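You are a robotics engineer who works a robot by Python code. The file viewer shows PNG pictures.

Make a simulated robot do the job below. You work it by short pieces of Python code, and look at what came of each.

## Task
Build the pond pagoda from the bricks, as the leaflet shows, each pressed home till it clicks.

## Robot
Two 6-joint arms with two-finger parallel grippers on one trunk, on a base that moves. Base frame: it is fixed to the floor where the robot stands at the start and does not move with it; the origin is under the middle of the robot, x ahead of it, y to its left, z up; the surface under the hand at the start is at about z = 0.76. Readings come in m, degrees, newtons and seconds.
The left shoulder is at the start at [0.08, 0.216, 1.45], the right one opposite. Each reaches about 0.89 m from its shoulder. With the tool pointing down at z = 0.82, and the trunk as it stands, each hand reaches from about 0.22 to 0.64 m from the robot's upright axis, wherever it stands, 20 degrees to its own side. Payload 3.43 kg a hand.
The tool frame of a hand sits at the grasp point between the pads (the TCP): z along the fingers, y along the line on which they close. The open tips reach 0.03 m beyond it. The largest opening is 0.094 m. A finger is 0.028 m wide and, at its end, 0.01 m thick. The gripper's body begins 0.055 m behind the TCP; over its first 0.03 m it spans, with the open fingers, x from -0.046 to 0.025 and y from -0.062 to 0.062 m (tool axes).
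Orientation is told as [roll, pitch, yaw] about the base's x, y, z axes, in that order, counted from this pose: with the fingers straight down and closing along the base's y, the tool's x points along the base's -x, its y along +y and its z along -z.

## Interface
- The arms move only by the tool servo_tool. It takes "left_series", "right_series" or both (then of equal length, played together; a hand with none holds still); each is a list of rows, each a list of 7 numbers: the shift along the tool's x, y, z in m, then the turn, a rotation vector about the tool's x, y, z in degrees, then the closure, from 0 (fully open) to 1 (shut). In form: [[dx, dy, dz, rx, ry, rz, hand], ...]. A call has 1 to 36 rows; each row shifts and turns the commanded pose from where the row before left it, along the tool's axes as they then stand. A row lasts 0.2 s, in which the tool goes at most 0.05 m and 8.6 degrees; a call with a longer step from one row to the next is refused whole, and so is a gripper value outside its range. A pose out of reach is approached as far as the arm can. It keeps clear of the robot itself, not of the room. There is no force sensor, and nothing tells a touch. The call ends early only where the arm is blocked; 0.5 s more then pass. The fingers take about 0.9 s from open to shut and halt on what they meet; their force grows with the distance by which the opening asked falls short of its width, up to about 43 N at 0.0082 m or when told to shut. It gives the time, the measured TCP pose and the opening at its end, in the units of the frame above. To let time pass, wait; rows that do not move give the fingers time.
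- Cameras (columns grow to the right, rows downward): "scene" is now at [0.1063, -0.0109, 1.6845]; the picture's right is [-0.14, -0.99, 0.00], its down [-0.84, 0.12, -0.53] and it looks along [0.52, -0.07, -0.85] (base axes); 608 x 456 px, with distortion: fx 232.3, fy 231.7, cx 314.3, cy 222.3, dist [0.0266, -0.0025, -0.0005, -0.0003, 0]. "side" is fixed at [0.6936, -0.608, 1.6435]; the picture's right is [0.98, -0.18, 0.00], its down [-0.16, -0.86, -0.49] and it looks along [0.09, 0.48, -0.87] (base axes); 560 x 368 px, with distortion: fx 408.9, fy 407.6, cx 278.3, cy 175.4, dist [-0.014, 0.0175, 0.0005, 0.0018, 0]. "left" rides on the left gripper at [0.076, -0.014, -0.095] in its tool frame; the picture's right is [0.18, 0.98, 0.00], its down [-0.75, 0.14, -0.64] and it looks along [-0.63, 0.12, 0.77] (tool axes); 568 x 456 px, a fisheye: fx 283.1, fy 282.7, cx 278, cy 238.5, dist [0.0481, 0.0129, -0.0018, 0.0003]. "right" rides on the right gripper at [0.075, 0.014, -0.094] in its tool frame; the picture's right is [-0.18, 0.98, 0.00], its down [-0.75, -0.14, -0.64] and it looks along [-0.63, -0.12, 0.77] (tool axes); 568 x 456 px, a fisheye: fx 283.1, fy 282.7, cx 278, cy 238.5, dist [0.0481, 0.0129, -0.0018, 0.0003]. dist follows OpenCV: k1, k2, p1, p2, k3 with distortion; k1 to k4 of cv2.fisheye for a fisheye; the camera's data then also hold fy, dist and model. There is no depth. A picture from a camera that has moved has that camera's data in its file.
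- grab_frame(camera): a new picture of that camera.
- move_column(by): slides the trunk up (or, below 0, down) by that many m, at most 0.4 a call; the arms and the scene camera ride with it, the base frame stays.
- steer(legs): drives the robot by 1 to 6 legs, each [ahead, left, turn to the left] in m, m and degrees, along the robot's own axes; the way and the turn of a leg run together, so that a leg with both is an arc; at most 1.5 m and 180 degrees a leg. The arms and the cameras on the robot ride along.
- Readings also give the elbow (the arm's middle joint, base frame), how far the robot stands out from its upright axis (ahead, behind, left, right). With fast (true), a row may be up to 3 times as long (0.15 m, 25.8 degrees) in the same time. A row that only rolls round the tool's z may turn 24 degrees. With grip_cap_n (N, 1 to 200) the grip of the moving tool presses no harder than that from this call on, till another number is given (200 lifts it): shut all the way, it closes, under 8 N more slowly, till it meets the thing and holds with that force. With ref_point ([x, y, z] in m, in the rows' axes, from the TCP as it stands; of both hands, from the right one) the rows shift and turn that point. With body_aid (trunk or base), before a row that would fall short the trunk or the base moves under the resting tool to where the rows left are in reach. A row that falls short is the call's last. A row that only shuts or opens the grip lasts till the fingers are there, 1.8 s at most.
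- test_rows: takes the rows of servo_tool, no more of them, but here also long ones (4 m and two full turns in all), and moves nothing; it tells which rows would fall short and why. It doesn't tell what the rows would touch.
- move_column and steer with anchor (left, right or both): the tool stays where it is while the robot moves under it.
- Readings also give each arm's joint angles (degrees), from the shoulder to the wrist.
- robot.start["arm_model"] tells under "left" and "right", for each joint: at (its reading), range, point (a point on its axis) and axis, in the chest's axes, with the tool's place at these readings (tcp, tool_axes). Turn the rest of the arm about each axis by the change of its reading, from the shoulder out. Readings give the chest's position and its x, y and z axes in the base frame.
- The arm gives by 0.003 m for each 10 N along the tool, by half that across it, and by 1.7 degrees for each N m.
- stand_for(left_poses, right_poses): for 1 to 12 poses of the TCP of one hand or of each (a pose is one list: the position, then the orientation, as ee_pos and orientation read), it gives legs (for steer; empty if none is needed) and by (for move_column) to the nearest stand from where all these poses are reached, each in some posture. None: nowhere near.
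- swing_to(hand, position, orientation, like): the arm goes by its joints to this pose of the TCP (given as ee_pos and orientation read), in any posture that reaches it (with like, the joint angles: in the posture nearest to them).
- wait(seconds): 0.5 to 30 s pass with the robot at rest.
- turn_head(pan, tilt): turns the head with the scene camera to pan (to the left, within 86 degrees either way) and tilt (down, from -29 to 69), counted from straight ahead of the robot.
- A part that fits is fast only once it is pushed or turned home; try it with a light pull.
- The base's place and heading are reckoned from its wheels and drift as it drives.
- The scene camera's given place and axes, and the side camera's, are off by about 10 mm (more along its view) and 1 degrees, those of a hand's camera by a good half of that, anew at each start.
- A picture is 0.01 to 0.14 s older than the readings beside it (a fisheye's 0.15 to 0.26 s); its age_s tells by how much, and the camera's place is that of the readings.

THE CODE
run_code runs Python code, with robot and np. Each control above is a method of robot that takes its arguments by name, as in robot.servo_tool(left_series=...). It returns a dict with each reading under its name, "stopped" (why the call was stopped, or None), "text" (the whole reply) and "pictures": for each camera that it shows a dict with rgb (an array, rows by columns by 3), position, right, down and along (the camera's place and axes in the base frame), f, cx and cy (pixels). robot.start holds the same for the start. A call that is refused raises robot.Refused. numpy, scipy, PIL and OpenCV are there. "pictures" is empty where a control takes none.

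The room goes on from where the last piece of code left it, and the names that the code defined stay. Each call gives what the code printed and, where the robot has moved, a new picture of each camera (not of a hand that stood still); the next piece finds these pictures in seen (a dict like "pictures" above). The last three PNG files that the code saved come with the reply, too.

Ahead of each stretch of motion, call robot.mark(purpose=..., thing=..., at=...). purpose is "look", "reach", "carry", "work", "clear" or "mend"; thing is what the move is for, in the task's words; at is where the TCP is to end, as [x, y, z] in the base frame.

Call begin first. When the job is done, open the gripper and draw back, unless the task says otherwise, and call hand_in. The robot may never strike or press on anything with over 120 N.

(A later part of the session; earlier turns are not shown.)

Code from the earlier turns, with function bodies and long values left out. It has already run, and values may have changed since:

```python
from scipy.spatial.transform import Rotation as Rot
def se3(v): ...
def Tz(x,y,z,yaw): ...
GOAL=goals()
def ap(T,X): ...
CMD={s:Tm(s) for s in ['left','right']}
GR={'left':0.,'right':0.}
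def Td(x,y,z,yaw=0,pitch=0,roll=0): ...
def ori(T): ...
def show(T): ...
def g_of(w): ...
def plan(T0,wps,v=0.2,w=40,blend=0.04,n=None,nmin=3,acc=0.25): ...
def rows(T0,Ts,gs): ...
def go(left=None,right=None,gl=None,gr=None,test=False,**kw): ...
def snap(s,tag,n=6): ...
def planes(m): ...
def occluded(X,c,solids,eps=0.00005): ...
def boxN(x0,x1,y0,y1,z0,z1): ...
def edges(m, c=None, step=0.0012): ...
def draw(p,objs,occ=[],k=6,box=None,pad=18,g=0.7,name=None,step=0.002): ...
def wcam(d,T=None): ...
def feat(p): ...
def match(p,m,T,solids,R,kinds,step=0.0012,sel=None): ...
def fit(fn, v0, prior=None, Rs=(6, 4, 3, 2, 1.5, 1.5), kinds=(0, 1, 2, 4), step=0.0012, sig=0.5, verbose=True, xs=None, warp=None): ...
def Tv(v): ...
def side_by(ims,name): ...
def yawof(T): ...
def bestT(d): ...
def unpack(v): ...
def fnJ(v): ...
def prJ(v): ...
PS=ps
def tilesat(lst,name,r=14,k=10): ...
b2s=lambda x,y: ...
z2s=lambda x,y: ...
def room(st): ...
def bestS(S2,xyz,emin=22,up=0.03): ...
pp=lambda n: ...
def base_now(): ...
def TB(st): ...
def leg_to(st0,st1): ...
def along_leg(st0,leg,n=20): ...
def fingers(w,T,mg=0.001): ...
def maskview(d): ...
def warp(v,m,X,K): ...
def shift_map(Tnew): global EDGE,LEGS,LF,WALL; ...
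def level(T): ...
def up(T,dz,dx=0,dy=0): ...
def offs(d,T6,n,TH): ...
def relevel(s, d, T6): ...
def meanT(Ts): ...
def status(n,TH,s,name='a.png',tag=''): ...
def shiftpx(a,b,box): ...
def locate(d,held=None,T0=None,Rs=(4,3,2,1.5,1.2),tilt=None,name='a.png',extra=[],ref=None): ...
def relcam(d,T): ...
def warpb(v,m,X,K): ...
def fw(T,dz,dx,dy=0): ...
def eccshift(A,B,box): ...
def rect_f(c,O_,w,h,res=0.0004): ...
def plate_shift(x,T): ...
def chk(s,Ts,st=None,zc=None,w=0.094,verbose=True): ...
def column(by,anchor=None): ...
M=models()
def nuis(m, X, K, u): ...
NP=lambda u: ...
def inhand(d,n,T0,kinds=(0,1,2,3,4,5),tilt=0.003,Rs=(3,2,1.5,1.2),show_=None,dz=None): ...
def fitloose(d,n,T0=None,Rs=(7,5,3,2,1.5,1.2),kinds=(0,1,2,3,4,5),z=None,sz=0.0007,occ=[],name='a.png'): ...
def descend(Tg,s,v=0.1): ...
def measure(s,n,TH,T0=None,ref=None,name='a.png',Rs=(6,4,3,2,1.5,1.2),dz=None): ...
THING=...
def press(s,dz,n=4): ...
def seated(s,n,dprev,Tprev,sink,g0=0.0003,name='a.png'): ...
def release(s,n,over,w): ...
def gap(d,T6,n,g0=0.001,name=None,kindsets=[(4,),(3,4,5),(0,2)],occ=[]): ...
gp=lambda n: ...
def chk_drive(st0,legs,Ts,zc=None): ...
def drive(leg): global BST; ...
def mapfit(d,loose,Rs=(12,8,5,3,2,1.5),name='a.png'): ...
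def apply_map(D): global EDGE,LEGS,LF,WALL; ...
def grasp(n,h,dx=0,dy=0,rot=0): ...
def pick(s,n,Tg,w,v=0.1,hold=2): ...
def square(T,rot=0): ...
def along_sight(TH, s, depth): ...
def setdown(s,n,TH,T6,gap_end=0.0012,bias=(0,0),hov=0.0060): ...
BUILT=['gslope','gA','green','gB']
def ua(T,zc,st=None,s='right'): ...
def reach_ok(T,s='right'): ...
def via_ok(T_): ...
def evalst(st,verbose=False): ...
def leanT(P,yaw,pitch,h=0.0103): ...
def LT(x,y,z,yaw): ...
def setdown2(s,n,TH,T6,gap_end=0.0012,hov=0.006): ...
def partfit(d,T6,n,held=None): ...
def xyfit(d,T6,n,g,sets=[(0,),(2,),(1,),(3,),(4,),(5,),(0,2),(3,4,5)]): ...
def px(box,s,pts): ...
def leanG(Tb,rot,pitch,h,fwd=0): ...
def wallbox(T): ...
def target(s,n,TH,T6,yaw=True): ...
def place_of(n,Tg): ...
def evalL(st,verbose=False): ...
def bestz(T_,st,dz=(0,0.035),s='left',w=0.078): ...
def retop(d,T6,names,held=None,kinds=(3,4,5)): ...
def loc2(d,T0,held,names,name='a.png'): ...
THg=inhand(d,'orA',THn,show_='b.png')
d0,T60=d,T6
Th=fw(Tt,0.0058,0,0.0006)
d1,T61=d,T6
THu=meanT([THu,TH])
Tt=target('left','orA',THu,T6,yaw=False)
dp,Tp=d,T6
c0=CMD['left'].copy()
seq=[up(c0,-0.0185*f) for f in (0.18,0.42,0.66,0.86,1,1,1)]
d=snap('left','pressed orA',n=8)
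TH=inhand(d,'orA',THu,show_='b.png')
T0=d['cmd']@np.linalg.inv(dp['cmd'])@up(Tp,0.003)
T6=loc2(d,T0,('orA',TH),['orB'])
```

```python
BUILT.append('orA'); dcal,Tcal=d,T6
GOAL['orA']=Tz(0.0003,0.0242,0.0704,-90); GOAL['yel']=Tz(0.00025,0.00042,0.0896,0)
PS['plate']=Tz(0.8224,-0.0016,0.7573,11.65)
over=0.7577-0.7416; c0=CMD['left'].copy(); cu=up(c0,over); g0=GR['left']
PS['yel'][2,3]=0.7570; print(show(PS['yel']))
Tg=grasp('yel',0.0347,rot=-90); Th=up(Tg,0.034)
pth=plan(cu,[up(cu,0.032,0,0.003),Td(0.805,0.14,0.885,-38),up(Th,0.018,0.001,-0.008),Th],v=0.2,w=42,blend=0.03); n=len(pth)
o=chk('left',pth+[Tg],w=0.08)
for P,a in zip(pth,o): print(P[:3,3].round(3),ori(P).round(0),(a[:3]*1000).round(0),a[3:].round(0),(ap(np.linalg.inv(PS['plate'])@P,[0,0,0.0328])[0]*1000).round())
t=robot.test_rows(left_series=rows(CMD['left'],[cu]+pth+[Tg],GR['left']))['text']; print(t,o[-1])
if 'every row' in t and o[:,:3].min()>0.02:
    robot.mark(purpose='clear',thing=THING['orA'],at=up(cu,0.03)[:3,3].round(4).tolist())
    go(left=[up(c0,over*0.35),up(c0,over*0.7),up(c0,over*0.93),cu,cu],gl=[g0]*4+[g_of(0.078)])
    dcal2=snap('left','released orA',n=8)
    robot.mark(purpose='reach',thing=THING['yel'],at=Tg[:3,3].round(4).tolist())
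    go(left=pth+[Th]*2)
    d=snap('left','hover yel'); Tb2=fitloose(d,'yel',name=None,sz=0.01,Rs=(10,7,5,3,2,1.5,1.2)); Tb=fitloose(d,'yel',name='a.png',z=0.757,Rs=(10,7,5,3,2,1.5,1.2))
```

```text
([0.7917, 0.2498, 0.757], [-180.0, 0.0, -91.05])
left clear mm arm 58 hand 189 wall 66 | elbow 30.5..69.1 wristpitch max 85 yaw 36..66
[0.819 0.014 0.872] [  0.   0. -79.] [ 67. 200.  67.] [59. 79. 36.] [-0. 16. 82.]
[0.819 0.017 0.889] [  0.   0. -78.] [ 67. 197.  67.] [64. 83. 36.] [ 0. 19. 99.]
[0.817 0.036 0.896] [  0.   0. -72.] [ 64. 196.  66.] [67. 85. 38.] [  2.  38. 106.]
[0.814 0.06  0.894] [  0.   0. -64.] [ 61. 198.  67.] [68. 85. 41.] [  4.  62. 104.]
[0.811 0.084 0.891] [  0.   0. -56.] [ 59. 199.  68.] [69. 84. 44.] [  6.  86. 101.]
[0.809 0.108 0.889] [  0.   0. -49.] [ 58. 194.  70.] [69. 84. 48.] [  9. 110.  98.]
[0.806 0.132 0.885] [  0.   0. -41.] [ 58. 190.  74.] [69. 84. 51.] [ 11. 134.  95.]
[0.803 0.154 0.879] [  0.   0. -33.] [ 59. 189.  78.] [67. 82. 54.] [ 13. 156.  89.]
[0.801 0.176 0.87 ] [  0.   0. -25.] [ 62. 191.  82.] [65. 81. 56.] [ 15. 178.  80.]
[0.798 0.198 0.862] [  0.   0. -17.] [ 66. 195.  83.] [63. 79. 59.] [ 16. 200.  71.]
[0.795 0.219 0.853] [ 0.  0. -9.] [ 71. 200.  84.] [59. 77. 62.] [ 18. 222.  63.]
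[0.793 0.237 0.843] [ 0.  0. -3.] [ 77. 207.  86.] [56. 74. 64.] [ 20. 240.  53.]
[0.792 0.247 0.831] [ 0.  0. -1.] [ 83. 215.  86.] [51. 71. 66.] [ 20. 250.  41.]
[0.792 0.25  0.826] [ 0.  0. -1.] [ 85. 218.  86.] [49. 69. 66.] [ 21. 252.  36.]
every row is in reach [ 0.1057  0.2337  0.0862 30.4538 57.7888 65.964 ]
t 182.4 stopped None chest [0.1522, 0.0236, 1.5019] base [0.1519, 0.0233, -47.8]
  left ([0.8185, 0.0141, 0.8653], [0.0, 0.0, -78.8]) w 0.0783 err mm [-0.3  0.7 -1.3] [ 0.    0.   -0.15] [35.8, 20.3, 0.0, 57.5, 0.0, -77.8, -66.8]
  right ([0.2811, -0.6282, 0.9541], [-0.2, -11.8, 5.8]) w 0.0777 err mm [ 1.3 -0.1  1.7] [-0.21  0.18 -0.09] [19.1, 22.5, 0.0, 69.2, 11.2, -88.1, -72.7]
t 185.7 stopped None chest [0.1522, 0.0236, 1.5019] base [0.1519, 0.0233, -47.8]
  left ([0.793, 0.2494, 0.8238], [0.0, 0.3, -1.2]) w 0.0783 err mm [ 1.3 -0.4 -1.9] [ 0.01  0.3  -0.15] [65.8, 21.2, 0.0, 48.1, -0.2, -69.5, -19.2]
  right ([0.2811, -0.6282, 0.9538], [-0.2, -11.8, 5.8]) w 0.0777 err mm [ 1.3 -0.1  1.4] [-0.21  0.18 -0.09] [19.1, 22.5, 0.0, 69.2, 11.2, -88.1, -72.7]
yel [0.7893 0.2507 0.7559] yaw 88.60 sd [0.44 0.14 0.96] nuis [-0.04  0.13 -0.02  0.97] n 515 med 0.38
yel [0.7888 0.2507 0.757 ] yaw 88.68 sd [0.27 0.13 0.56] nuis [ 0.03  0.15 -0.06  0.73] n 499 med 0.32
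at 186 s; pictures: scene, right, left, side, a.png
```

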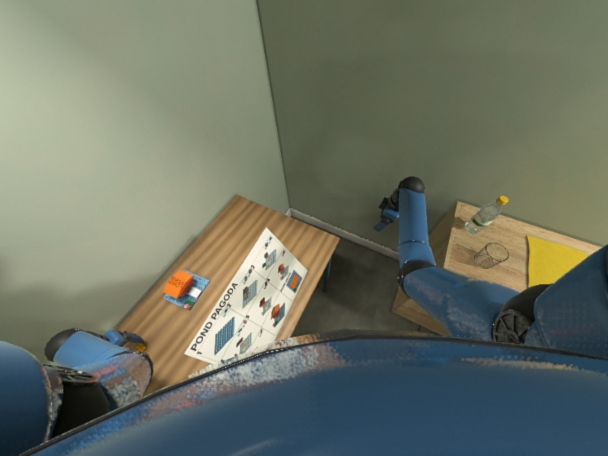

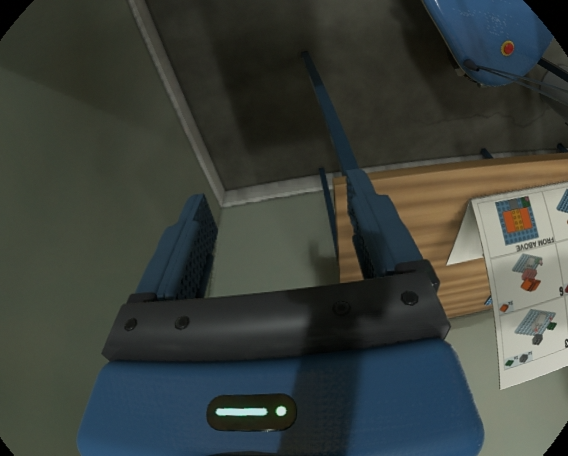

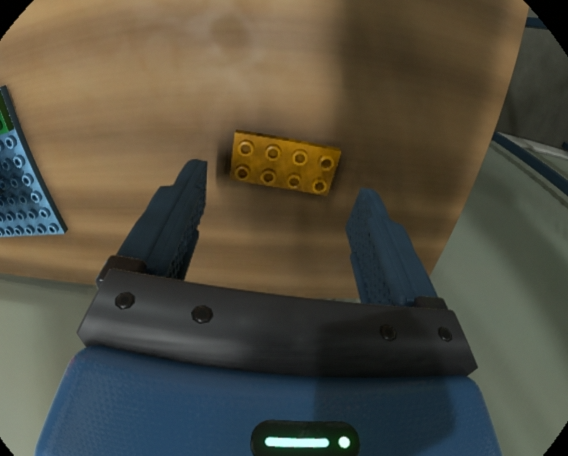

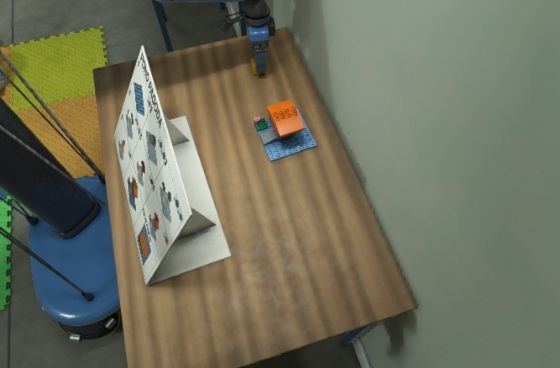

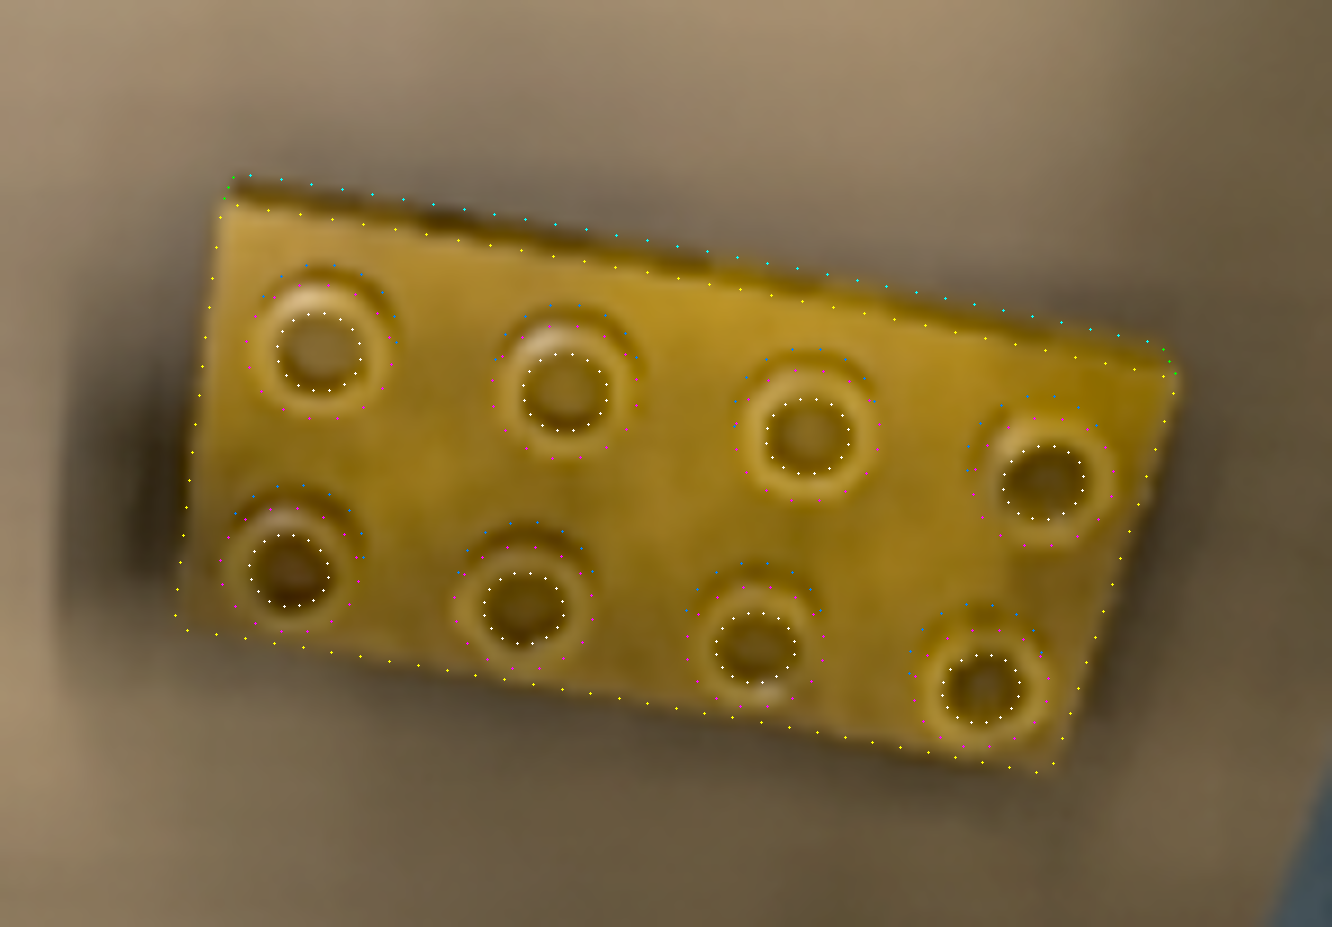

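```python
T_=locate(d,T0=PS['plate'],Rs=(8,6,4,3,2,1.5,1.2),tilt=0.004,name=None)
zt=0.7572
Tb=fitloose(d,'yel',name=None,z=zt,T0=Tb)
PS['yel']=Tz(Tb[0,3],Tb[1,3],zt,yawof(Tb))
Tg0=grasp('yel',0.0347,rot=-90); Tg=Td(*Tg0[:3,3],ori(Tg0)[2],-0.2)
pl_=descend(Tg,'left'); o=chk('left',pl_,w=0.08)
go(left=pl_+[Tg]*3,gl=[GR['left']]*(len(pl_)+2)+[g_of(0.0635-0.014)])
d=snap('left','gripped yel',n=8); THn=np.linalg.inv(Tg0)@PS['yel']; THg=inhand(d,'yel',THn,show_='b.png'); print(THn[:3,3]*1000)
dg=d
```

```text
fit [(0, 0, 843, 0.28), (0, 3, 14, 0.38)]
plate [0.8219 0.0003 0.7572] yaw 11.61 tilt [-0.03  0.01] sd [0.46 0.97 0.71]
yel [0.7886 0.2507 0.7572] yaw 88.74 sd [0.27 0.12 0.56] nuis [ 0.04  0.16 -0.08  0.63] n 487 med 0.28
left clear mm arm 86 hand 221 wall 88 | elbow 32.9..46.2 wristpitch max 68 yaw 66..66
t 187.4 stopped None chest [0.1531, 0.0254, 1.5045] base [0.1519, 0.0233, -47.8]
  left ([0.7895, 0.2501, 0.7918], [-0.1, 0.1, -1.4]) w 0.063 err mm [ 0.9 -0.6 -0.1] [-0.09  0.3  -0.14] [66.3, 27.0, 0.0, 30.8, 0.1, -57.9, -19.9]
  right ([0.2812, -0.6282, 0.9538], [-0.2, -11.8, 5.8]) w 0.0777 err mm [ 1.4 -0.1  1.4] [-0.21  0.18 -0.09] [19.1, 22.6, 0.0, 68.8, 11.2, -87.8, -72.8]
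in hand yel [-1.13  0.31 34.77] rot [ 0.01 -0.   90.26] sd [0.14 0.44 0.72] nuis [-0.08  0.08 -0.02  0.65] n 445 med 0.35
[ 0.   0.  34.7]
at 187 s; pictures: scene, left, side, b.png
```

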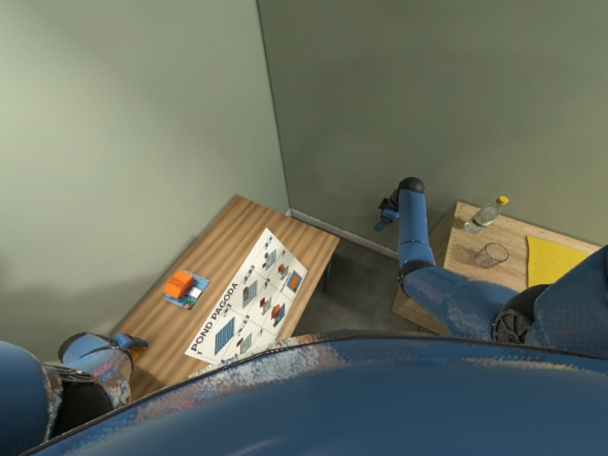

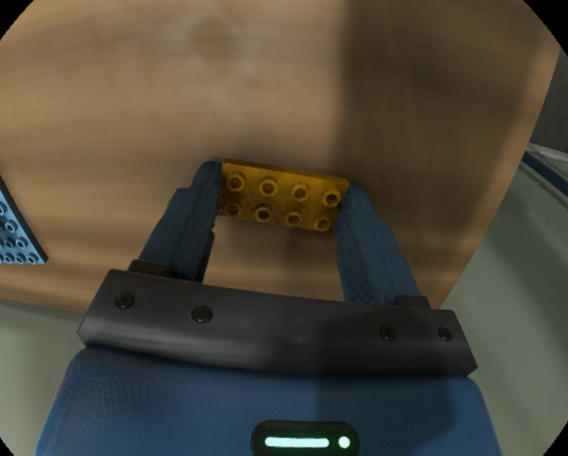

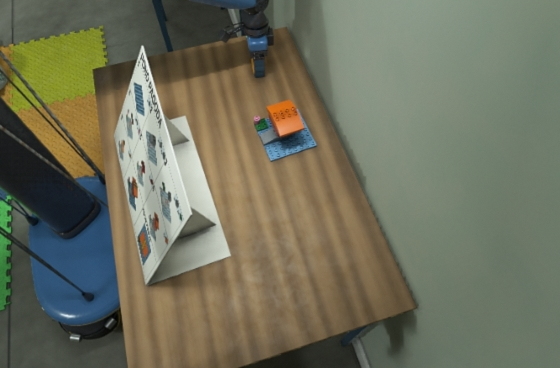

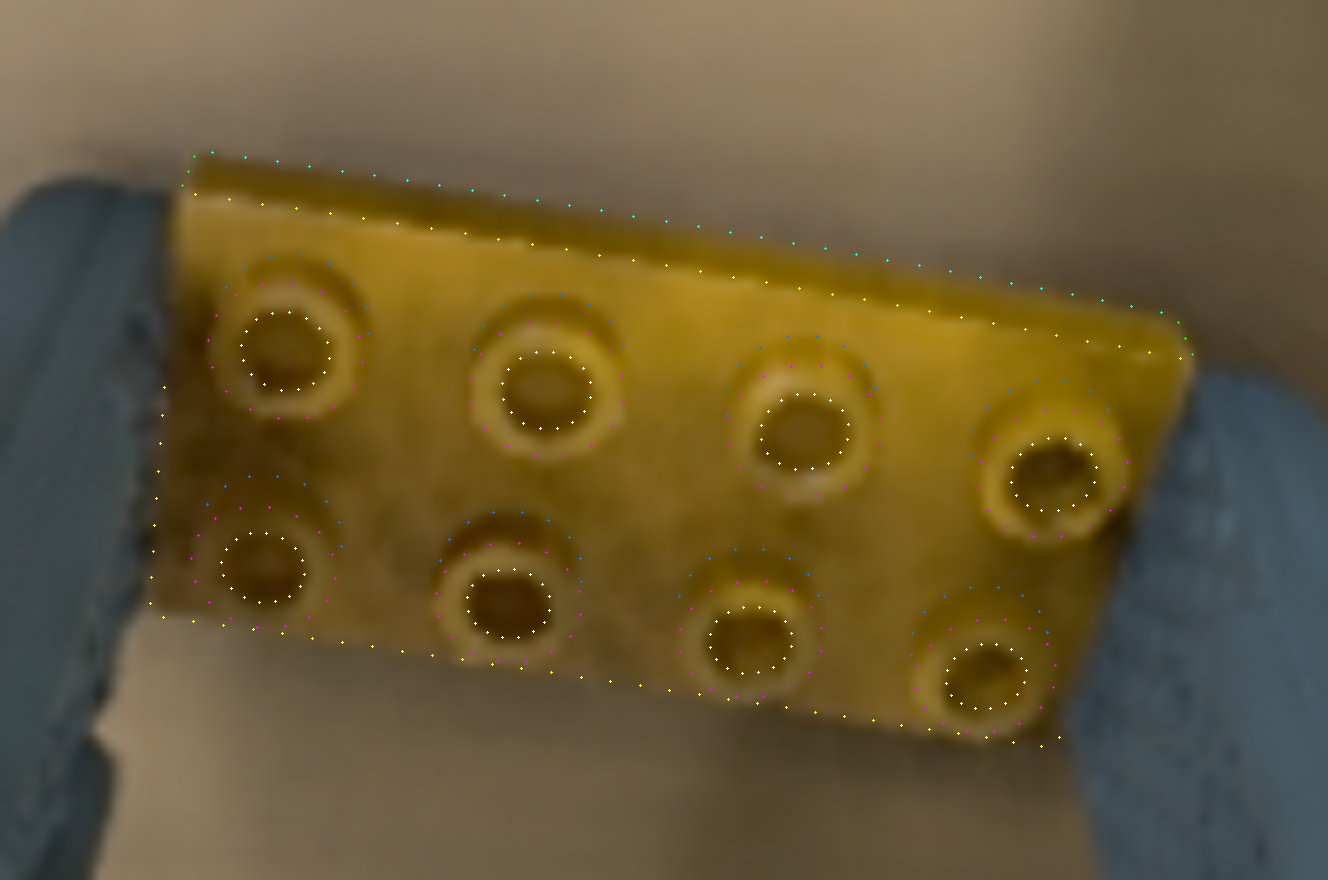

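```python
Tt=level(PS['plate']@GOAL['yel']@np.linalg.inv(THg)); print(Tt[:3,3],ori(Tt))
c0=CMD['left']; Th=up(Tt,0.009)
wps=[up(c0,0.045,0,-0.003),Td(0.803,0.15,0.89,-36),fw(Tt,0.022,-0.001,0.035),up(Tt,0.016),Th]
pth=plan(c0,wps,v=0.2,w=42,blend=0.03); n=len(pth)
o=chk('left',pth+[up(Tt,-0.018)],w=0.064)
for P,a in zip(pth,o): print(P[:3,3].round(3),ori(P).round(0),(a[:3]*1000).round(0),a[3:].round(0),((np.linalg.inv(PS['plate'])@P@THg)[:3,3]*1000).round())
t=robot.test_rows(left_series=rows(CMD['left'],pth+[up(Tt,-0.018)],GR['left']))['text']; print(t)
if 'every row' in t and o[:,:3].min()>0.02:
    robot.mark(purpose='carry',thing=THING['yel'],at=Tt[:3,3].round(4).tolist())
    go(left=pth+[Th]*4)
    d=snap('left','place yel',n=8); TH=inhand(d,'yel',THg,show_='b.png')
    T_=locate(d,('yel',TH),Rs=(6,4,3),tilt=0.001,name=None)
    T_=locate(d,('yel',TH),T0=T_,Rs=(3,2,1.5),tilt=0.001,name=None)
    T6=locate(d,('yel',TH),T0=T_,Rs=(2,1.5,1.2),tilt=0.01); offs(d,T6,'yel',TH)
```

```text
[ 0.822  -0.0001  0.8817] [  0.       0.     -78.6117]
left clear mm arm 60 hand 189 wall 66 | elbow 35.5..70.4 wristpitch max 86 yaw 34..66
[0.789 0.25  0.798] [-0. -0. -1.] [ 99. 229.  89.] [35. 60. 66.] [ 19. 254.   6.]
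[0.789 0.249 0.817] [ 0. -0. -1.] [ 87. 220.  89.] [45. 67. 66.] [ 19. 252.  25.]
[0.791 0.234 0.842] [ 0. -0. -6.] [ 77. 206.  88.] [56. 74. 64.] [ 18. 237.  50.]
[0.794 0.211 0.857] [  0.  -0. -14.] [ 69. 197.  86.] [61. 77. 61.] [ 16. 213.  65.]
[0.798 0.187 0.87 ] [  0.  -0. -23.] [ 65. 192.  84.] [65. 80. 58.] [ 15. 189.  78.]
[0.801 0.164 0.882] [  0.  -0. -31.] [ 62. 189.  80.] [68. 83. 55.] [ 13. 166.  90.]
[0.804 0.14  0.89 ] [  0.  -0. -40.] [ 60. 189.  75.] [70. 84. 52.] [ 11. 142.  98.]
[0.806 0.117 0.894] [  0.  -0. -48.] [ 60. 192.  72.] [70. 85. 49.] [  9. 119. 102.]
[0.808 0.094 0.897] [  0.  -0. -56.] [ 61. 198.  70.] [70. 85. 46.] [  6.  96. 104.]
[0.81  0.072 0.899] [  0.  -0. -65.] [ 62. 196.  69.] [70. 86. 43.] [  4.  73. 107.]
[0.813 0.047 0.902] [  0.  -0. -73.] [ 64. 194.  69.] [69. 86. 40.] [  1.  49. 110.]
[0.817 0.019 0.901] [  0.  -0. -79.] [ 68. 194.  68.] [67. 85. 36.] [ -0.  20. 109.]
[0.822 0.002 0.896] [  0.   0. -79.] [ 72. 196.  66.] [63. 83. 34.] [  0.   2. 104.]
[ 0.822 -0.     0.891] [  0.   0. -79.] [ 73. 197.  66.] [62. 82. 34.] [ 0.  0. 99.]
every row is in reach
t 191.1 stopped None chest [0.153, 0.025, 1.5045] base [0.1519, 0.0233, -47.8]
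  left ([0.8218, 0.0004, 0.8899], [-0.2, -0.1, -78.6]) w 0.0629 err mm [-0.2  0.5 -0.8] [-0.14  0.18  0.01] [34.3, 20.3, 0.0, 61.7, 0.1, -82.0, -65.1]
  right ([0.2811, -0.6284, 0.9537], [-0.2, -11.8, 5.8]) w 0.0777 err mm [ 1.3 -0.3  1.3] [-0.21  0.18 -0.09] [19.1, 22.6, 0.0, 68.8, 11.2, -87.8, -72.8]
in hand yel [-0.87  0.47 34.74] rot [ 0.01 -0.01 89.94] sd [0.13 0.44 0.72] nuis [ 0.06  0.05 -0.03  0.39] n 490 med 0.36
fit [(0, 0, 767, 0.36), (0, 1, 56, 0.19), (0, 3, 183, 0.53), (0, 6, 102, 0.52), (0, 9, 59, 0.45), (0, 10, 107, 1.27)]
plate [ 0.8221 -0.0007  0.7582] yaw 11.32 tilt [-0.02 -0.03] sd [0.08 0.08 0.22]
fit [(0, 0, 718, 0.28), (0, 1, 56, 0.23), (0, 3, 184, 0.45), (0, 6, 100, 0.44), (0, 9, 61, 0.32), (0, 10, 92, 0.85)]
plate [ 0.8221 -0.0007  0.7583] yaw 11.33 tilt [-0.01 -0.03] sd [0.09 0.09 0.25]
fit [(0, 0, 730, 0.26), (0, 1, 56, 0.29), (0, 3, 176, 0.38), (0, 6, 99, 0.29), (0, 9, 61, 0.29), (0, 10, 94, 0.29)]
plate [ 0.8222 -0.0006  0.758 ] yaw 11.36 tilt [ 0.54 -0.12] sd [0.1  0.11 0.25]
brick rel. to its seat mm [0.42 0.19 8.37] deg [-0.54  0.11 -0.03]
at 191 s; pictures: scene, left, side, b.png, a.png
```

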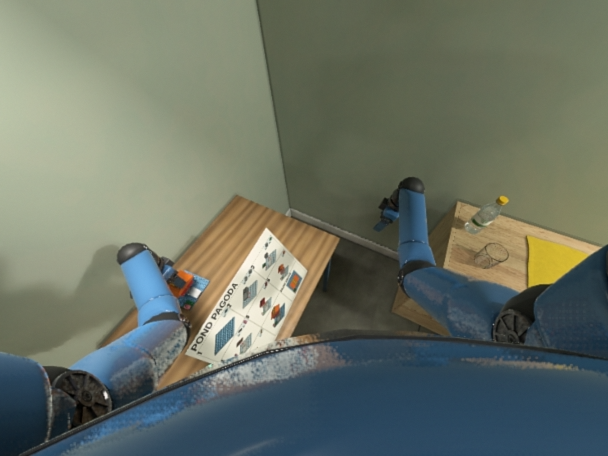

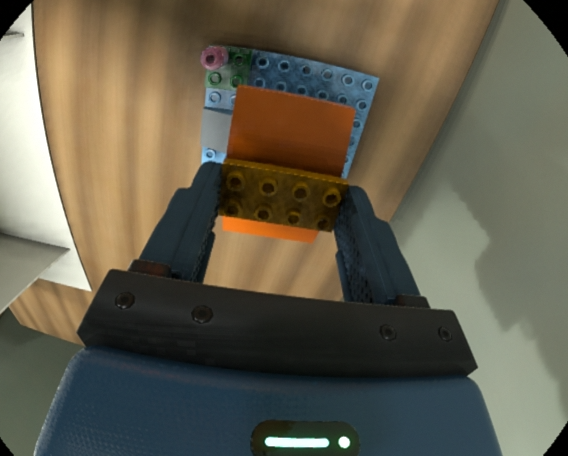

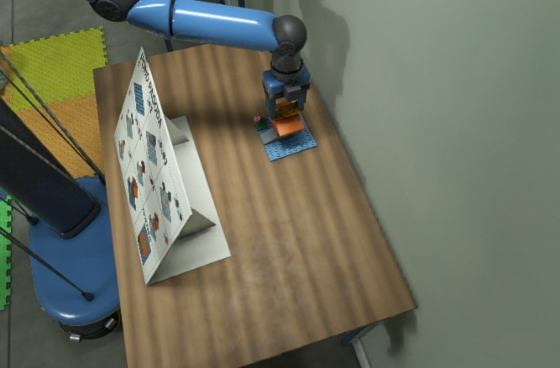

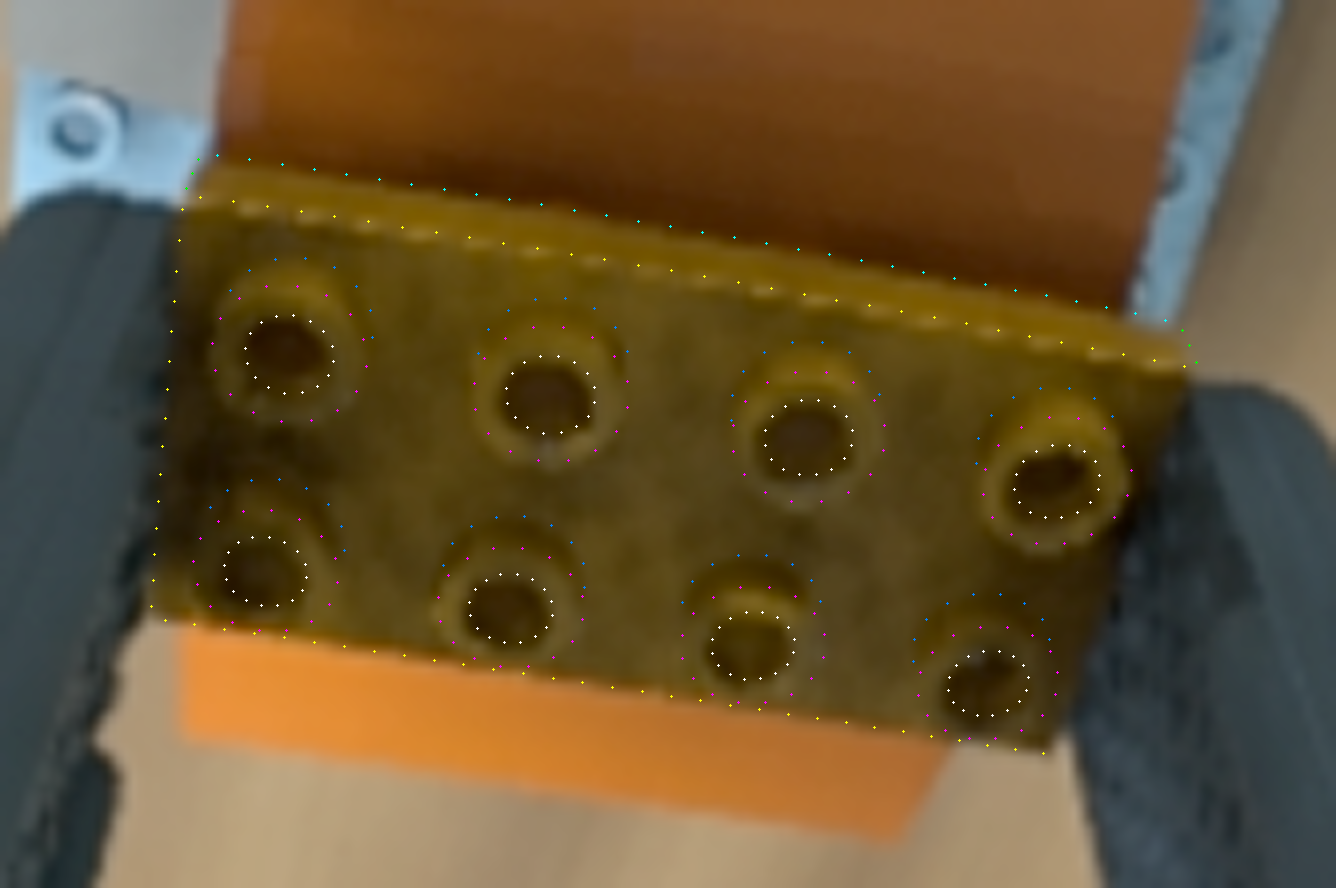

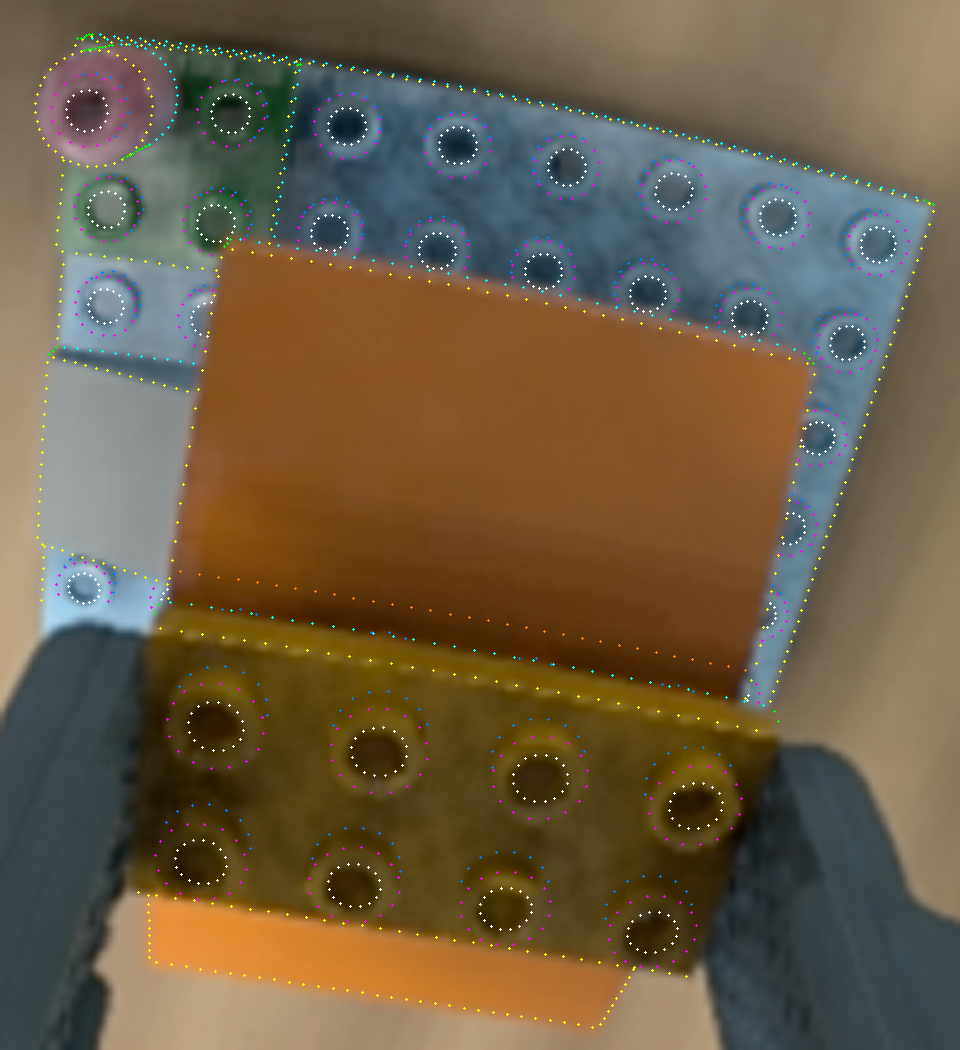

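```python
def locroof(d,T0,held=None,extra=[],name=None):
    T_=locate(d,held,T0=Tz(*T0[:3,3],yawof(T0)),Rs=(4,3,2),tilt=0.001,name=None,extra=extra)
    return locate(d,held,T0=T_,Rs=(3,2,1.5,1.2),tilt=0.01,name=name,extra=extra)
for dd,T0_ in ((dcal2,Tz(0.8222,-0.0016,0.7577,11.65)),(dcal,Tcal)):
    Tc=locroof(dd,T0_,extra=[(M['yel'],T0_@GOAL['yel']@Tz(0,0,0.004,0))],name='a.png')
    for n_ in ('orA','orB'): partfit(dd,Tc,n_)
    Tq=retop(dd,Tc,['orA','orB'])
T6=locroof(d,T6,('yel',TH)); offs(d,T6,'yel',TH); offs(d,T6,'yel',THg)
for n_ in ('orA','orB'): partfit(d,T6,n_,('yel',TH))
```

```text
fit [(0, 0, 772, 0.26), (0, 1, 36, 0.23), (0, 3, 195, 0.37), (0, 6, 102, 0.36), (0, 9, 58, 0.42), (0, 10, 77, 1.1)]
plate [ 0.8224 -0.0018  0.7578] yaw 11.56 tilt [ 0.02 -0.  ] sd [0.08 0.09 0.2 ]
fit [(0, 0, 776, 0.27), (0, 1, 36, 0.23), (0, 3, 190, 0.34), (0, 6, 97, 0.38), (0, 9, 58, 0.38), (0, 10, 75, 0.29)]
plate [ 0.8224 -0.0016  0.7578] yaw 11.57 tilt [0.57 0.1 ] sd [0.1  0.12 0.23]
orA [((4,), [-0.17, -0.39], 64), ((3, 4, 5), [-0.25, -0.47], 160), ((0, 2), [0.11, 0.06], 163)]
orB [((4,), [0.28, 0.31], 59), ((3, 4, 5), [0.25, 0.39], 153), ((0, 2), [-0.2, 0.08], 198)]
top shift mm [-0.44  0.24] [160, 151]
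fit [(0, 0, 713, 0.28), (0, 1, 37, 0.27), (0, 3, 196, 0.33), (0, 6, 100, 0.44), (0, 9, 56, 0.28), (0, 10, 65, 1.17)]
plate [ 0.8222 -0.0017  0.7418] yaw 11.63 tilt [0.02 0.  ] sd [0.09 0.09 0.21]
fit [(0, 0, 716, 0.25), (0, 1, 37, 0.29), (0, 3, 193, 0.3), (0, 6, 95, 0.34), (0, 9, 57, 0.36), (0, 10, 64, 0.27)]
plate [ 0.8221 -0.0016  0.7415] yaw 11.64 tilt [0.51 0.02] sd [0.11 0.12 0.24]
orA [((4,), [-0.14, -0.33], 64), ((3, 4, 5), [-0.26, -0.38], 156), ((0, 2), [0.08, -0.22], 136)]
orB [((4,), [0.32, 0.18], 64), ((3, 4, 5), [0.24, 0.27], 158), ((0, 2), [-0.19, 0.23], 183)]
top shift mm [-0.33  0.25] [158, 158]
fit [(0, 0, 731, 0.29), (0, 1, 56, 0.2), (0, 3, 184, 0.51), (0, 6, 101, 0.47), (0, 9, 60, 0.34), (0, 10, 105, 1.11)]
plate [ 0.8221 -0.0007  0.7583] yaw 11.31 tilt [ 0.01 -0.02] sd [0.08 0.08 0.23]
fit [(0, 0, 694, 0.28), (0, 1, 56, 0.21), (0, 3, 171, 0.4), (0, 6, 98, 0.5), (0, 9, 59, 0.4), (0, 10, 93, 0.48)]
plate [ 0.8222 -0.0008  0.7584] yaw 11.38 tilt [-0.44 -0.06] sd [0.1  0.11 0.29]
brick rel. to its seat mm [ 0.29 -1.34  7.87] deg [ 0.45  0.05 -0.05]
brick rel. to its seat mm [ 0.13 -1.6   7.84] deg [0.45 0.06 0.27]
orA [None, ((3, 4, 5), [1.66, 16.08], 4), ((0, 2), [-0.34, 0.04], 97)]
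orB [None, None, ((0, 2), [-0.36, 0.27], 80)]
at 191 s; pictures: a.png
```

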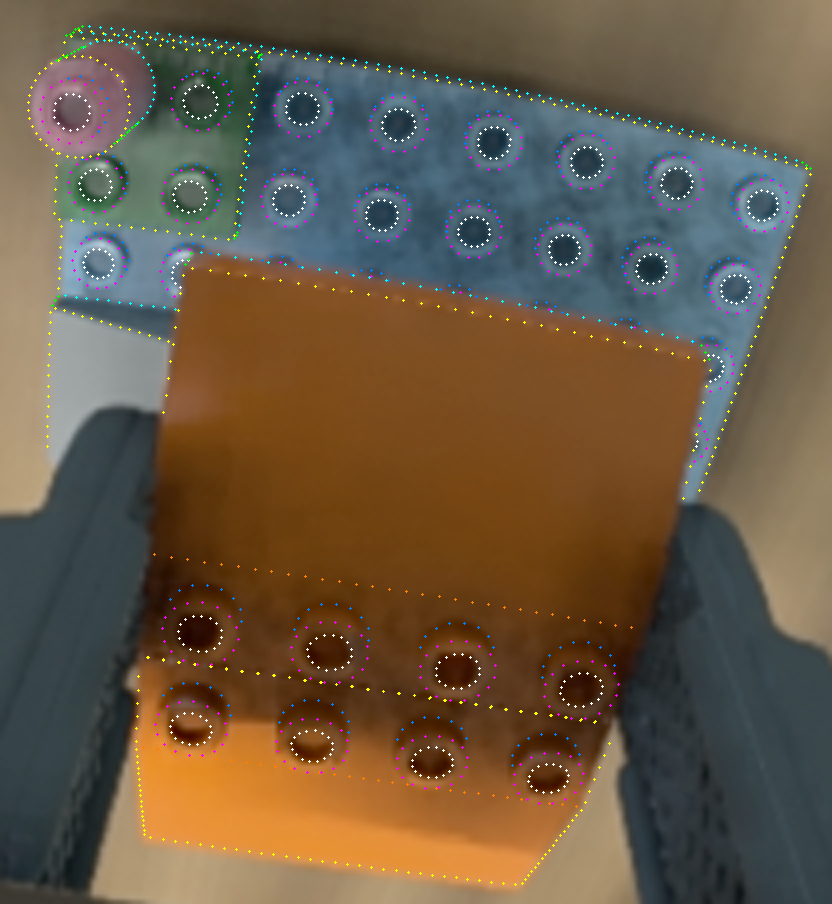

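```python
def roofsel(n):
    def sel(X,K):
        toe=np.abs(X[:,0]+0.02375)<1e-5; side=np.abs(np.abs(X[:,1])-0.03175)<1e-5
        if n=='orA': return (toe&(K==1)&~side)|(side&(K==0)&(X[:,0]<0.006))
        return (toe&(K==0)&~side)|(side&(K==0)&(X[:,0]<0.006))
    return sel
def locroof2(d,T0,held=None,name=None):
    pc=wcam(d); oc=fingers(d['w'],d['cmd'],0.0005)+([(M[held[0]],d['cmd']@held[1])] if held else [])+[(M[b],T0@GOAL[b]) for b in ('redA','redB','brown','gB','gA')]
    def fn(v):
        T_=T0@se3(v[:6]); return [(pc,[(M[n],T_@GOAL[n],(lambda X,K:K!=1)) for n in ['plate','gslope','green','pink']]+[(M[n],T_@GOAL[n],roofsel(n)) for n in ('orA','orB')],oc)]
    def wp(v,m,X,K):
        X=X.copy()
        if m is M['orA'] or m is M['orB']: X[:,1]*=1+v[6]/0.03175; X[:,0]-=v[7]
        return X
    v,s_=fit(fn,np.zeros(8),prior=lambda v:np.r_[v[3:5]/0.01,v[6:]/0.0002],Rs=(3,2,1.5,1.2),kinds=(0,1,2,3,4,5),step=0.001,warp=wp)
    T_=T0@se3(v[:6]); print('plate',T_[:3,3].round(5),'yaw %.2f'%yawof(T_),'tilt',np.degrees(Rot.from_matrix(T_[:3,:3]).as_euler('xyz')[:2]).round(2),'nuis',(v[6:]*1000).round(2))
    if name: draw(pc,[(o[0],o[1]) for o in fn(v)[0][1]],oc,k=None,name=name,pad=6)
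    return T_
def tilted(x,y,z,yaw,r): 
    T_=Tz(x,y,z,yaw); T_[:3,:3]=T_[:3,:3]@Rot.from_euler('x',r,degrees=True).as_matrix(); return T_
try:
    for dd,T0_ in ((dcal2,tilted(0.8224,-0.0016,0.7578,11.57,0.4)),(dcal,tilted(0.8221,-0.0016,0.7415,11.64,0.4))):
        Tc=locroof2(dd,T0_); Tq=retop(dd,Tc,['orA','orB'])
    for r0 in (0.1,0.5):
        T6=locroof2(d,tilted(0.8222,-0.0006,0.758,11.36,r0),('yel',TH),name='a.png'); offs(d,T6,'yel',TH)
except Exception as e:
    import traceback; traceback.print_exc()
```

```text
fit [(0, 0, 857, 0.25), (0, 1, 59, 0.22), (0, 2, 235, 0.37), (0, 3, 113, 0.31), (0, 4, 110, 0.22), (0, 5, 126, 0.41)]
plate [ 0.8224 -0.0016  0.7578] yaw 11.61 tilt [ 0.38 -0.04] nuis [-0.15  0.06]
top shift mm [-0.26 -0.05] [161, 149]
fit [(0, 0, 796, 0.25), (0, 1, 63, 0.24), (0, 2, 238, 0.32), (0, 3, 111, 0.31), (0, 4, 101, 0.3), (0, 5, 126, 0.32)]
plate [ 0.8221 -0.0016  0.7416] yaw 11.66 tilt [ 0.44 -0.11] nuis [-0.13  0.08]
top shift mm [-0.14  0.13] [157, 158]
fit [(0, 0, 826, 0.25), (0, 1, 90, 0.24), (0, 2, 214, 0.42), (0, 3, 116, 0.39), (0, 4, 124, 0.24), (0, 5, 98, 0.13)]
plate [ 0.8221 -0.0006  0.7581] yaw 11.36 tilt [ 0.37 -0.19] nuis [-0.19  0.15]
brick rel. to its seat mm [ 0.56 -0.13  8.26] deg [-0.36  0.18 -0.03]
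fit [(0, 0, 827, 0.25), (0, 1, 90, 0.21), (0, 2, 215, 0.43), (0, 3, 116, 0.42), (0, 4, 124, 0.22), (0, 5, 98, 0.14)]
plate [ 0.8221 -0.0006  0.758 ] yaw 11.36 tilt [ 0.43 -0.18] nuis [-0.18  0.17]
brick rel. to its seat mm [ 0.54 -0.04  8.3 ] deg [-0.43  0.17 -0.02]
at 191 s; pictures: a.png
```

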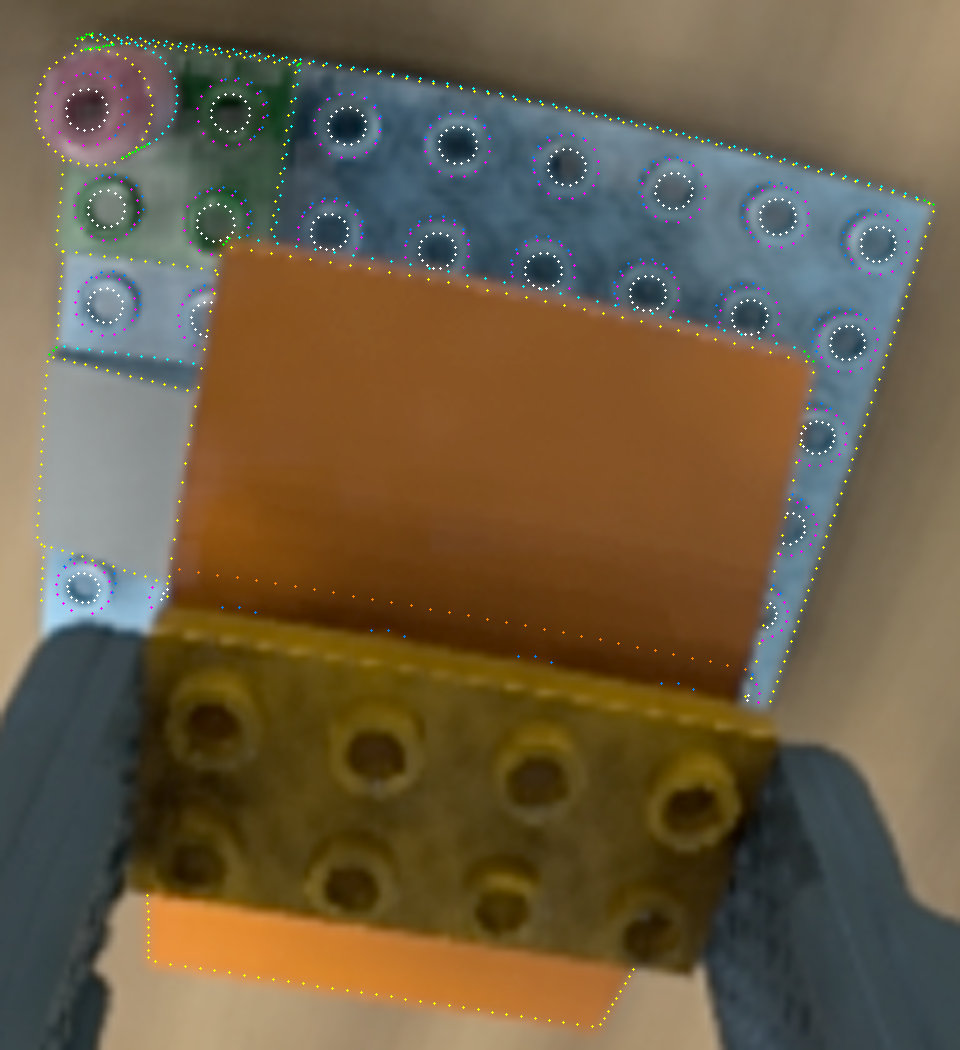

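```python
GOAL['yel']=Tz(0.0001,0.00045,0.0896,0)
THu=meanT([TH,TH,THg]); offs(d,T6,'yel',THu)
d0,T60=d,T6
Tt=target('left','yel',THu,T6,yaw=False)
robot.mark(purpose='work',thing=THING['yel'],at=Tt[:3,3].round(4).tolist())
go(left=[up(Tt,z) for z in (0.007,0.0058,0.005,0.0043,0.0035,0.0025,0.0016,0.0016,0.0016)])
d=snap('left','place yel',n=8); TH=inhand(d,'yel',THu)
T_=locate(d,('yel',THu),T0=Tz(*up(T60,-0.002)[:3,3],yawof(T60)),Rs=(4,3,2),tilt=0.001,name=None)
T6=locroof2(d,tilted(*T_[:3,3],yawof(T_),0.35),('yel',THu),name='a.png'); offs(d,T6,'yel',THu); offs(d,T6,'yel',TH)
```

```text
brick rel. to its seat mm [ 0.64 -0.16  8.29] deg [-0.43  0.17  0.08]
t 193.0 stopped None chest [0.1526, 0.0253, 1.5045] base [0.1519, 0.0233, -47.8]
  left ([0.8221, 0.0003, 0.8841], [-0.3, 0.0, -78.5]) w 0.0629 err mm [0.7 0.3 0.1] [-0.06  0.29  0.11] [34.3, 20.6, 0.0, 60.2, 0.1, -80.9, -65.1]
  right ([0.2809, -0.6282, 0.9538], [-0.2, -11.8, 5.8]) w 0.0777 err mm [ 1.1 -0.1  1.4] [-0.21  0.18 -0.09] [19.1, 22.6, 0.0, 68.8, 11.2, -87.7, -72.8]
in hand yel [-0.95  0.43 34.77] rot [ 0.01 -0.01 90.1 ] sd [0.12 0.45 0.74] nuis [0.02 0.03 0.   0.45] n 491 med 0.33
fit [(0, 0, 724, 0.28), (0, 1, 56, 0.29), (0, 3, 185, 0.47), (0, 6, 103, 0.32), (0, 9, 67, 0.49), (0, 10, 88, 0.92)]
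plate [ 0.822  -0.0007  0.7567] yaw 11.32 tilt [ 0.   -0.04] sd [0.08 0.08 0.23]
fit [(0, 0, 827, 0.25), (0, 1, 88, 0.29), (0, 2, 216, 0.37), (0, 3, 116, 0.23), (0, 4, 122, 0.34), (0, 5, 110, 0.2)]
plate [ 0.8221 -0.0006  0.7564] yaw 11.40 tilt [ 0.4  -0.34] nuis [-0.19  0.2 ]
brick rel. to its seat mm [ 0.27 -0.04  3.22] deg [-0.39  0.33  0.04]
brick rel. to its seat mm [ 0.28 -0.03  3.21] deg [-0.38  0.32  0.09]
at 193 s; pictures: scene, left, side, a.png
```

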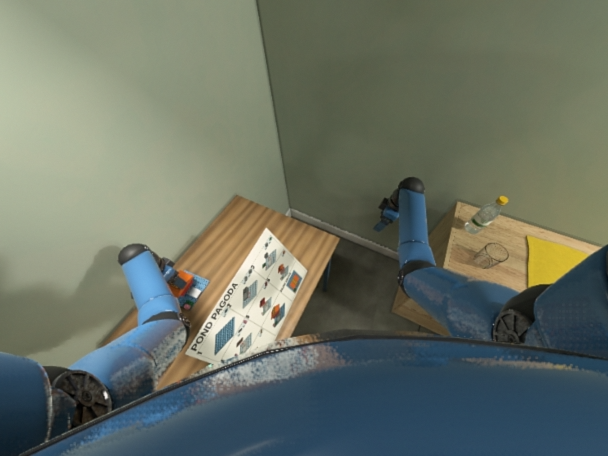

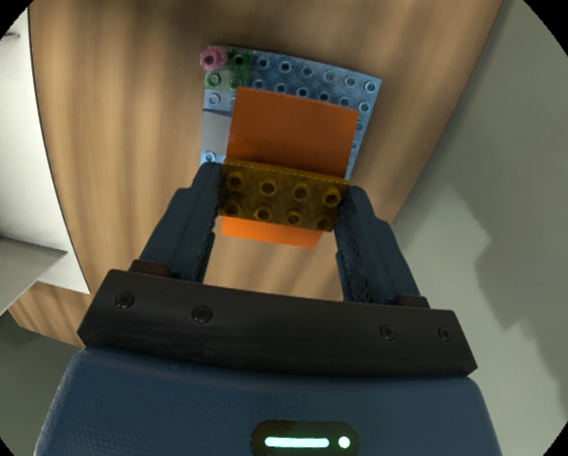

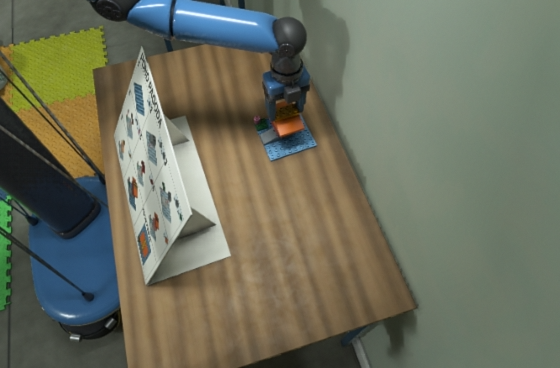

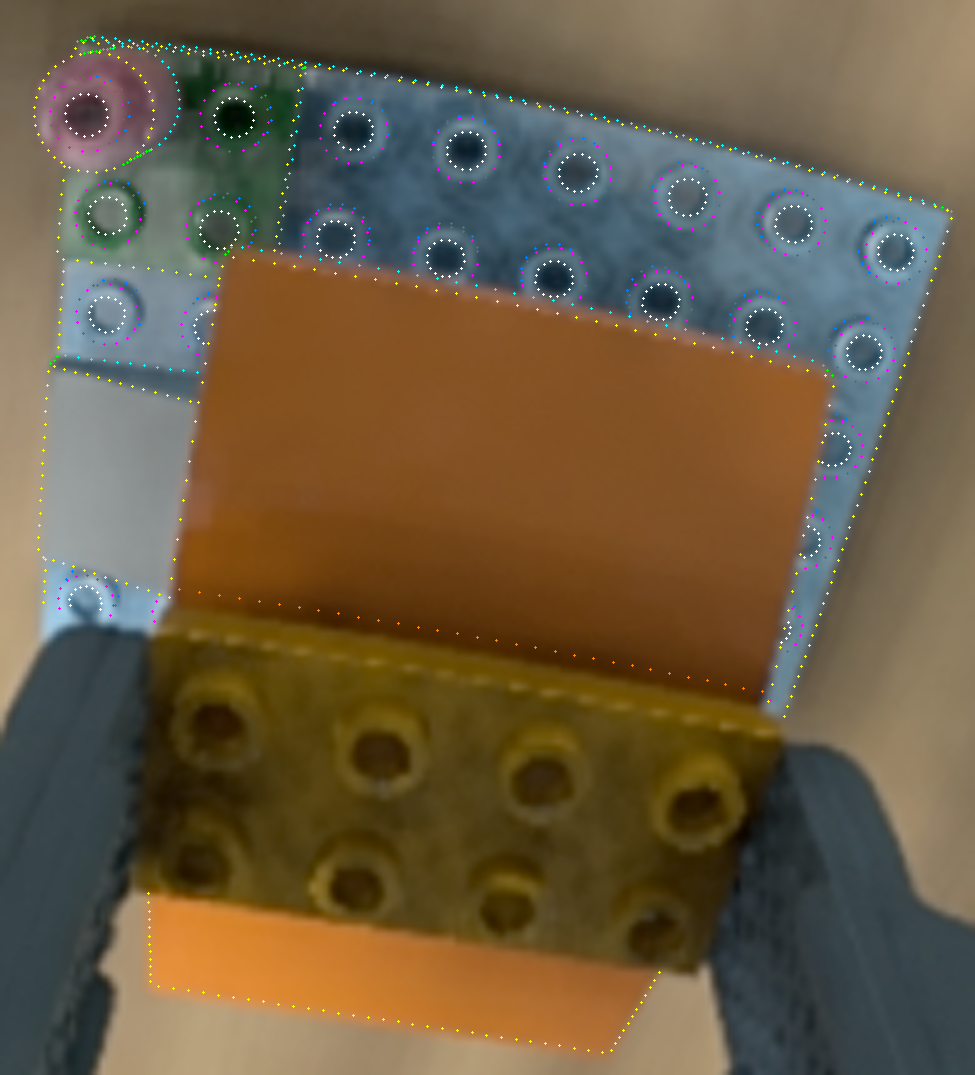

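```python
dp,Tp=d,T6
c0=CMD['left'].copy()
seq=[up(c0,-0.0185*f) for f in (0.18,0.42,0.66,0.86,1,1,1)]
go(left=seq)
d=snap('left','pressed yel',n=8); TH=inhand(d,'yel',THu,show_='b.png'); T0=d['cmd']@np.linalg.inv(dp['cmd'])@up(Tp,0.003)
T_=locate(d,('yel',TH),T0=Tz(*T0[:3,3],yawof(T0)),Rs=(6,4,3,2),tilt=0.001,name=None)
T6=locroof2(d,tilted(*T_[:3,3],yawof(T_),0.35),('yel',TH),name='a.png'); offs(d,T6,'yel',THu); offs(d,T6,'yel',TH)
```

```text
t 194.5 stopped None chest [0.1472, 0.0257, 1.5035] base [0.1518, 0.0233, -47.8]
  left ([0.8218, 0.0001, 0.8816], [-0.2, 0.0, -78.5]) w 0.0629 err mm [ 0.4  0.1 16.1] [-0.04  0.2   0.11] [34.3, 21.9, 0.0, 56.9, 0.1, -79.1, -65.1]
  right ([0.2771, -0.6279, 0.9529], [-0.2, -12.0, 5.9]) w 0.0777 err mm [-2.7  0.2  0.5] [-0.19 -0.02  0.01] [19.1, 22.6, 0.0, 68.7, 11.2, -87.6, -72.8]
in hand yel [-0.96  0.43 34.61] rot [ 0.01 -0.   90.08] sd [0.12 0.45 0.72] nuis [-0.   -0.01  0.03  0.57] n 494 med 0.33
fit [(0, 0, 704, 0.28), (0, 1, 55, 0.13), (0, 3, 185, 0.45), (0, 6, 102, 0.43), (0, 9, 72, 0.46), (0, 10, 89, 1.17)]
plate [ 0.8217 -0.0006  0.742 ] yaw 11.33 tilt [-0.01 -0.  ] sd [0.08 0.08 0.22]
fit [(0, 0, 804, 0.27), (0, 1, 88, 0.16), (0, 2, 207, 0.42), (0, 3, 114, 0.34), (0, 4, 124, 0.29), (0, 5, 118, 0.2)]
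plate [ 0.8216 -0.0005  0.7419] yaw 11.32 tilt [ 0.37 -0.09] nuis [-0.21  0.15]
brick rel. to its seat mm [ 0.32 -0.23 -0.76] deg [-0.37  0.09  0.12]
brick rel. to its seat mm [ 0.33 -0.23 -0.61] deg [-0.36  0.09  0.15]
at 195 s; pictures: scene, right, left, side, b.png, a.png
```

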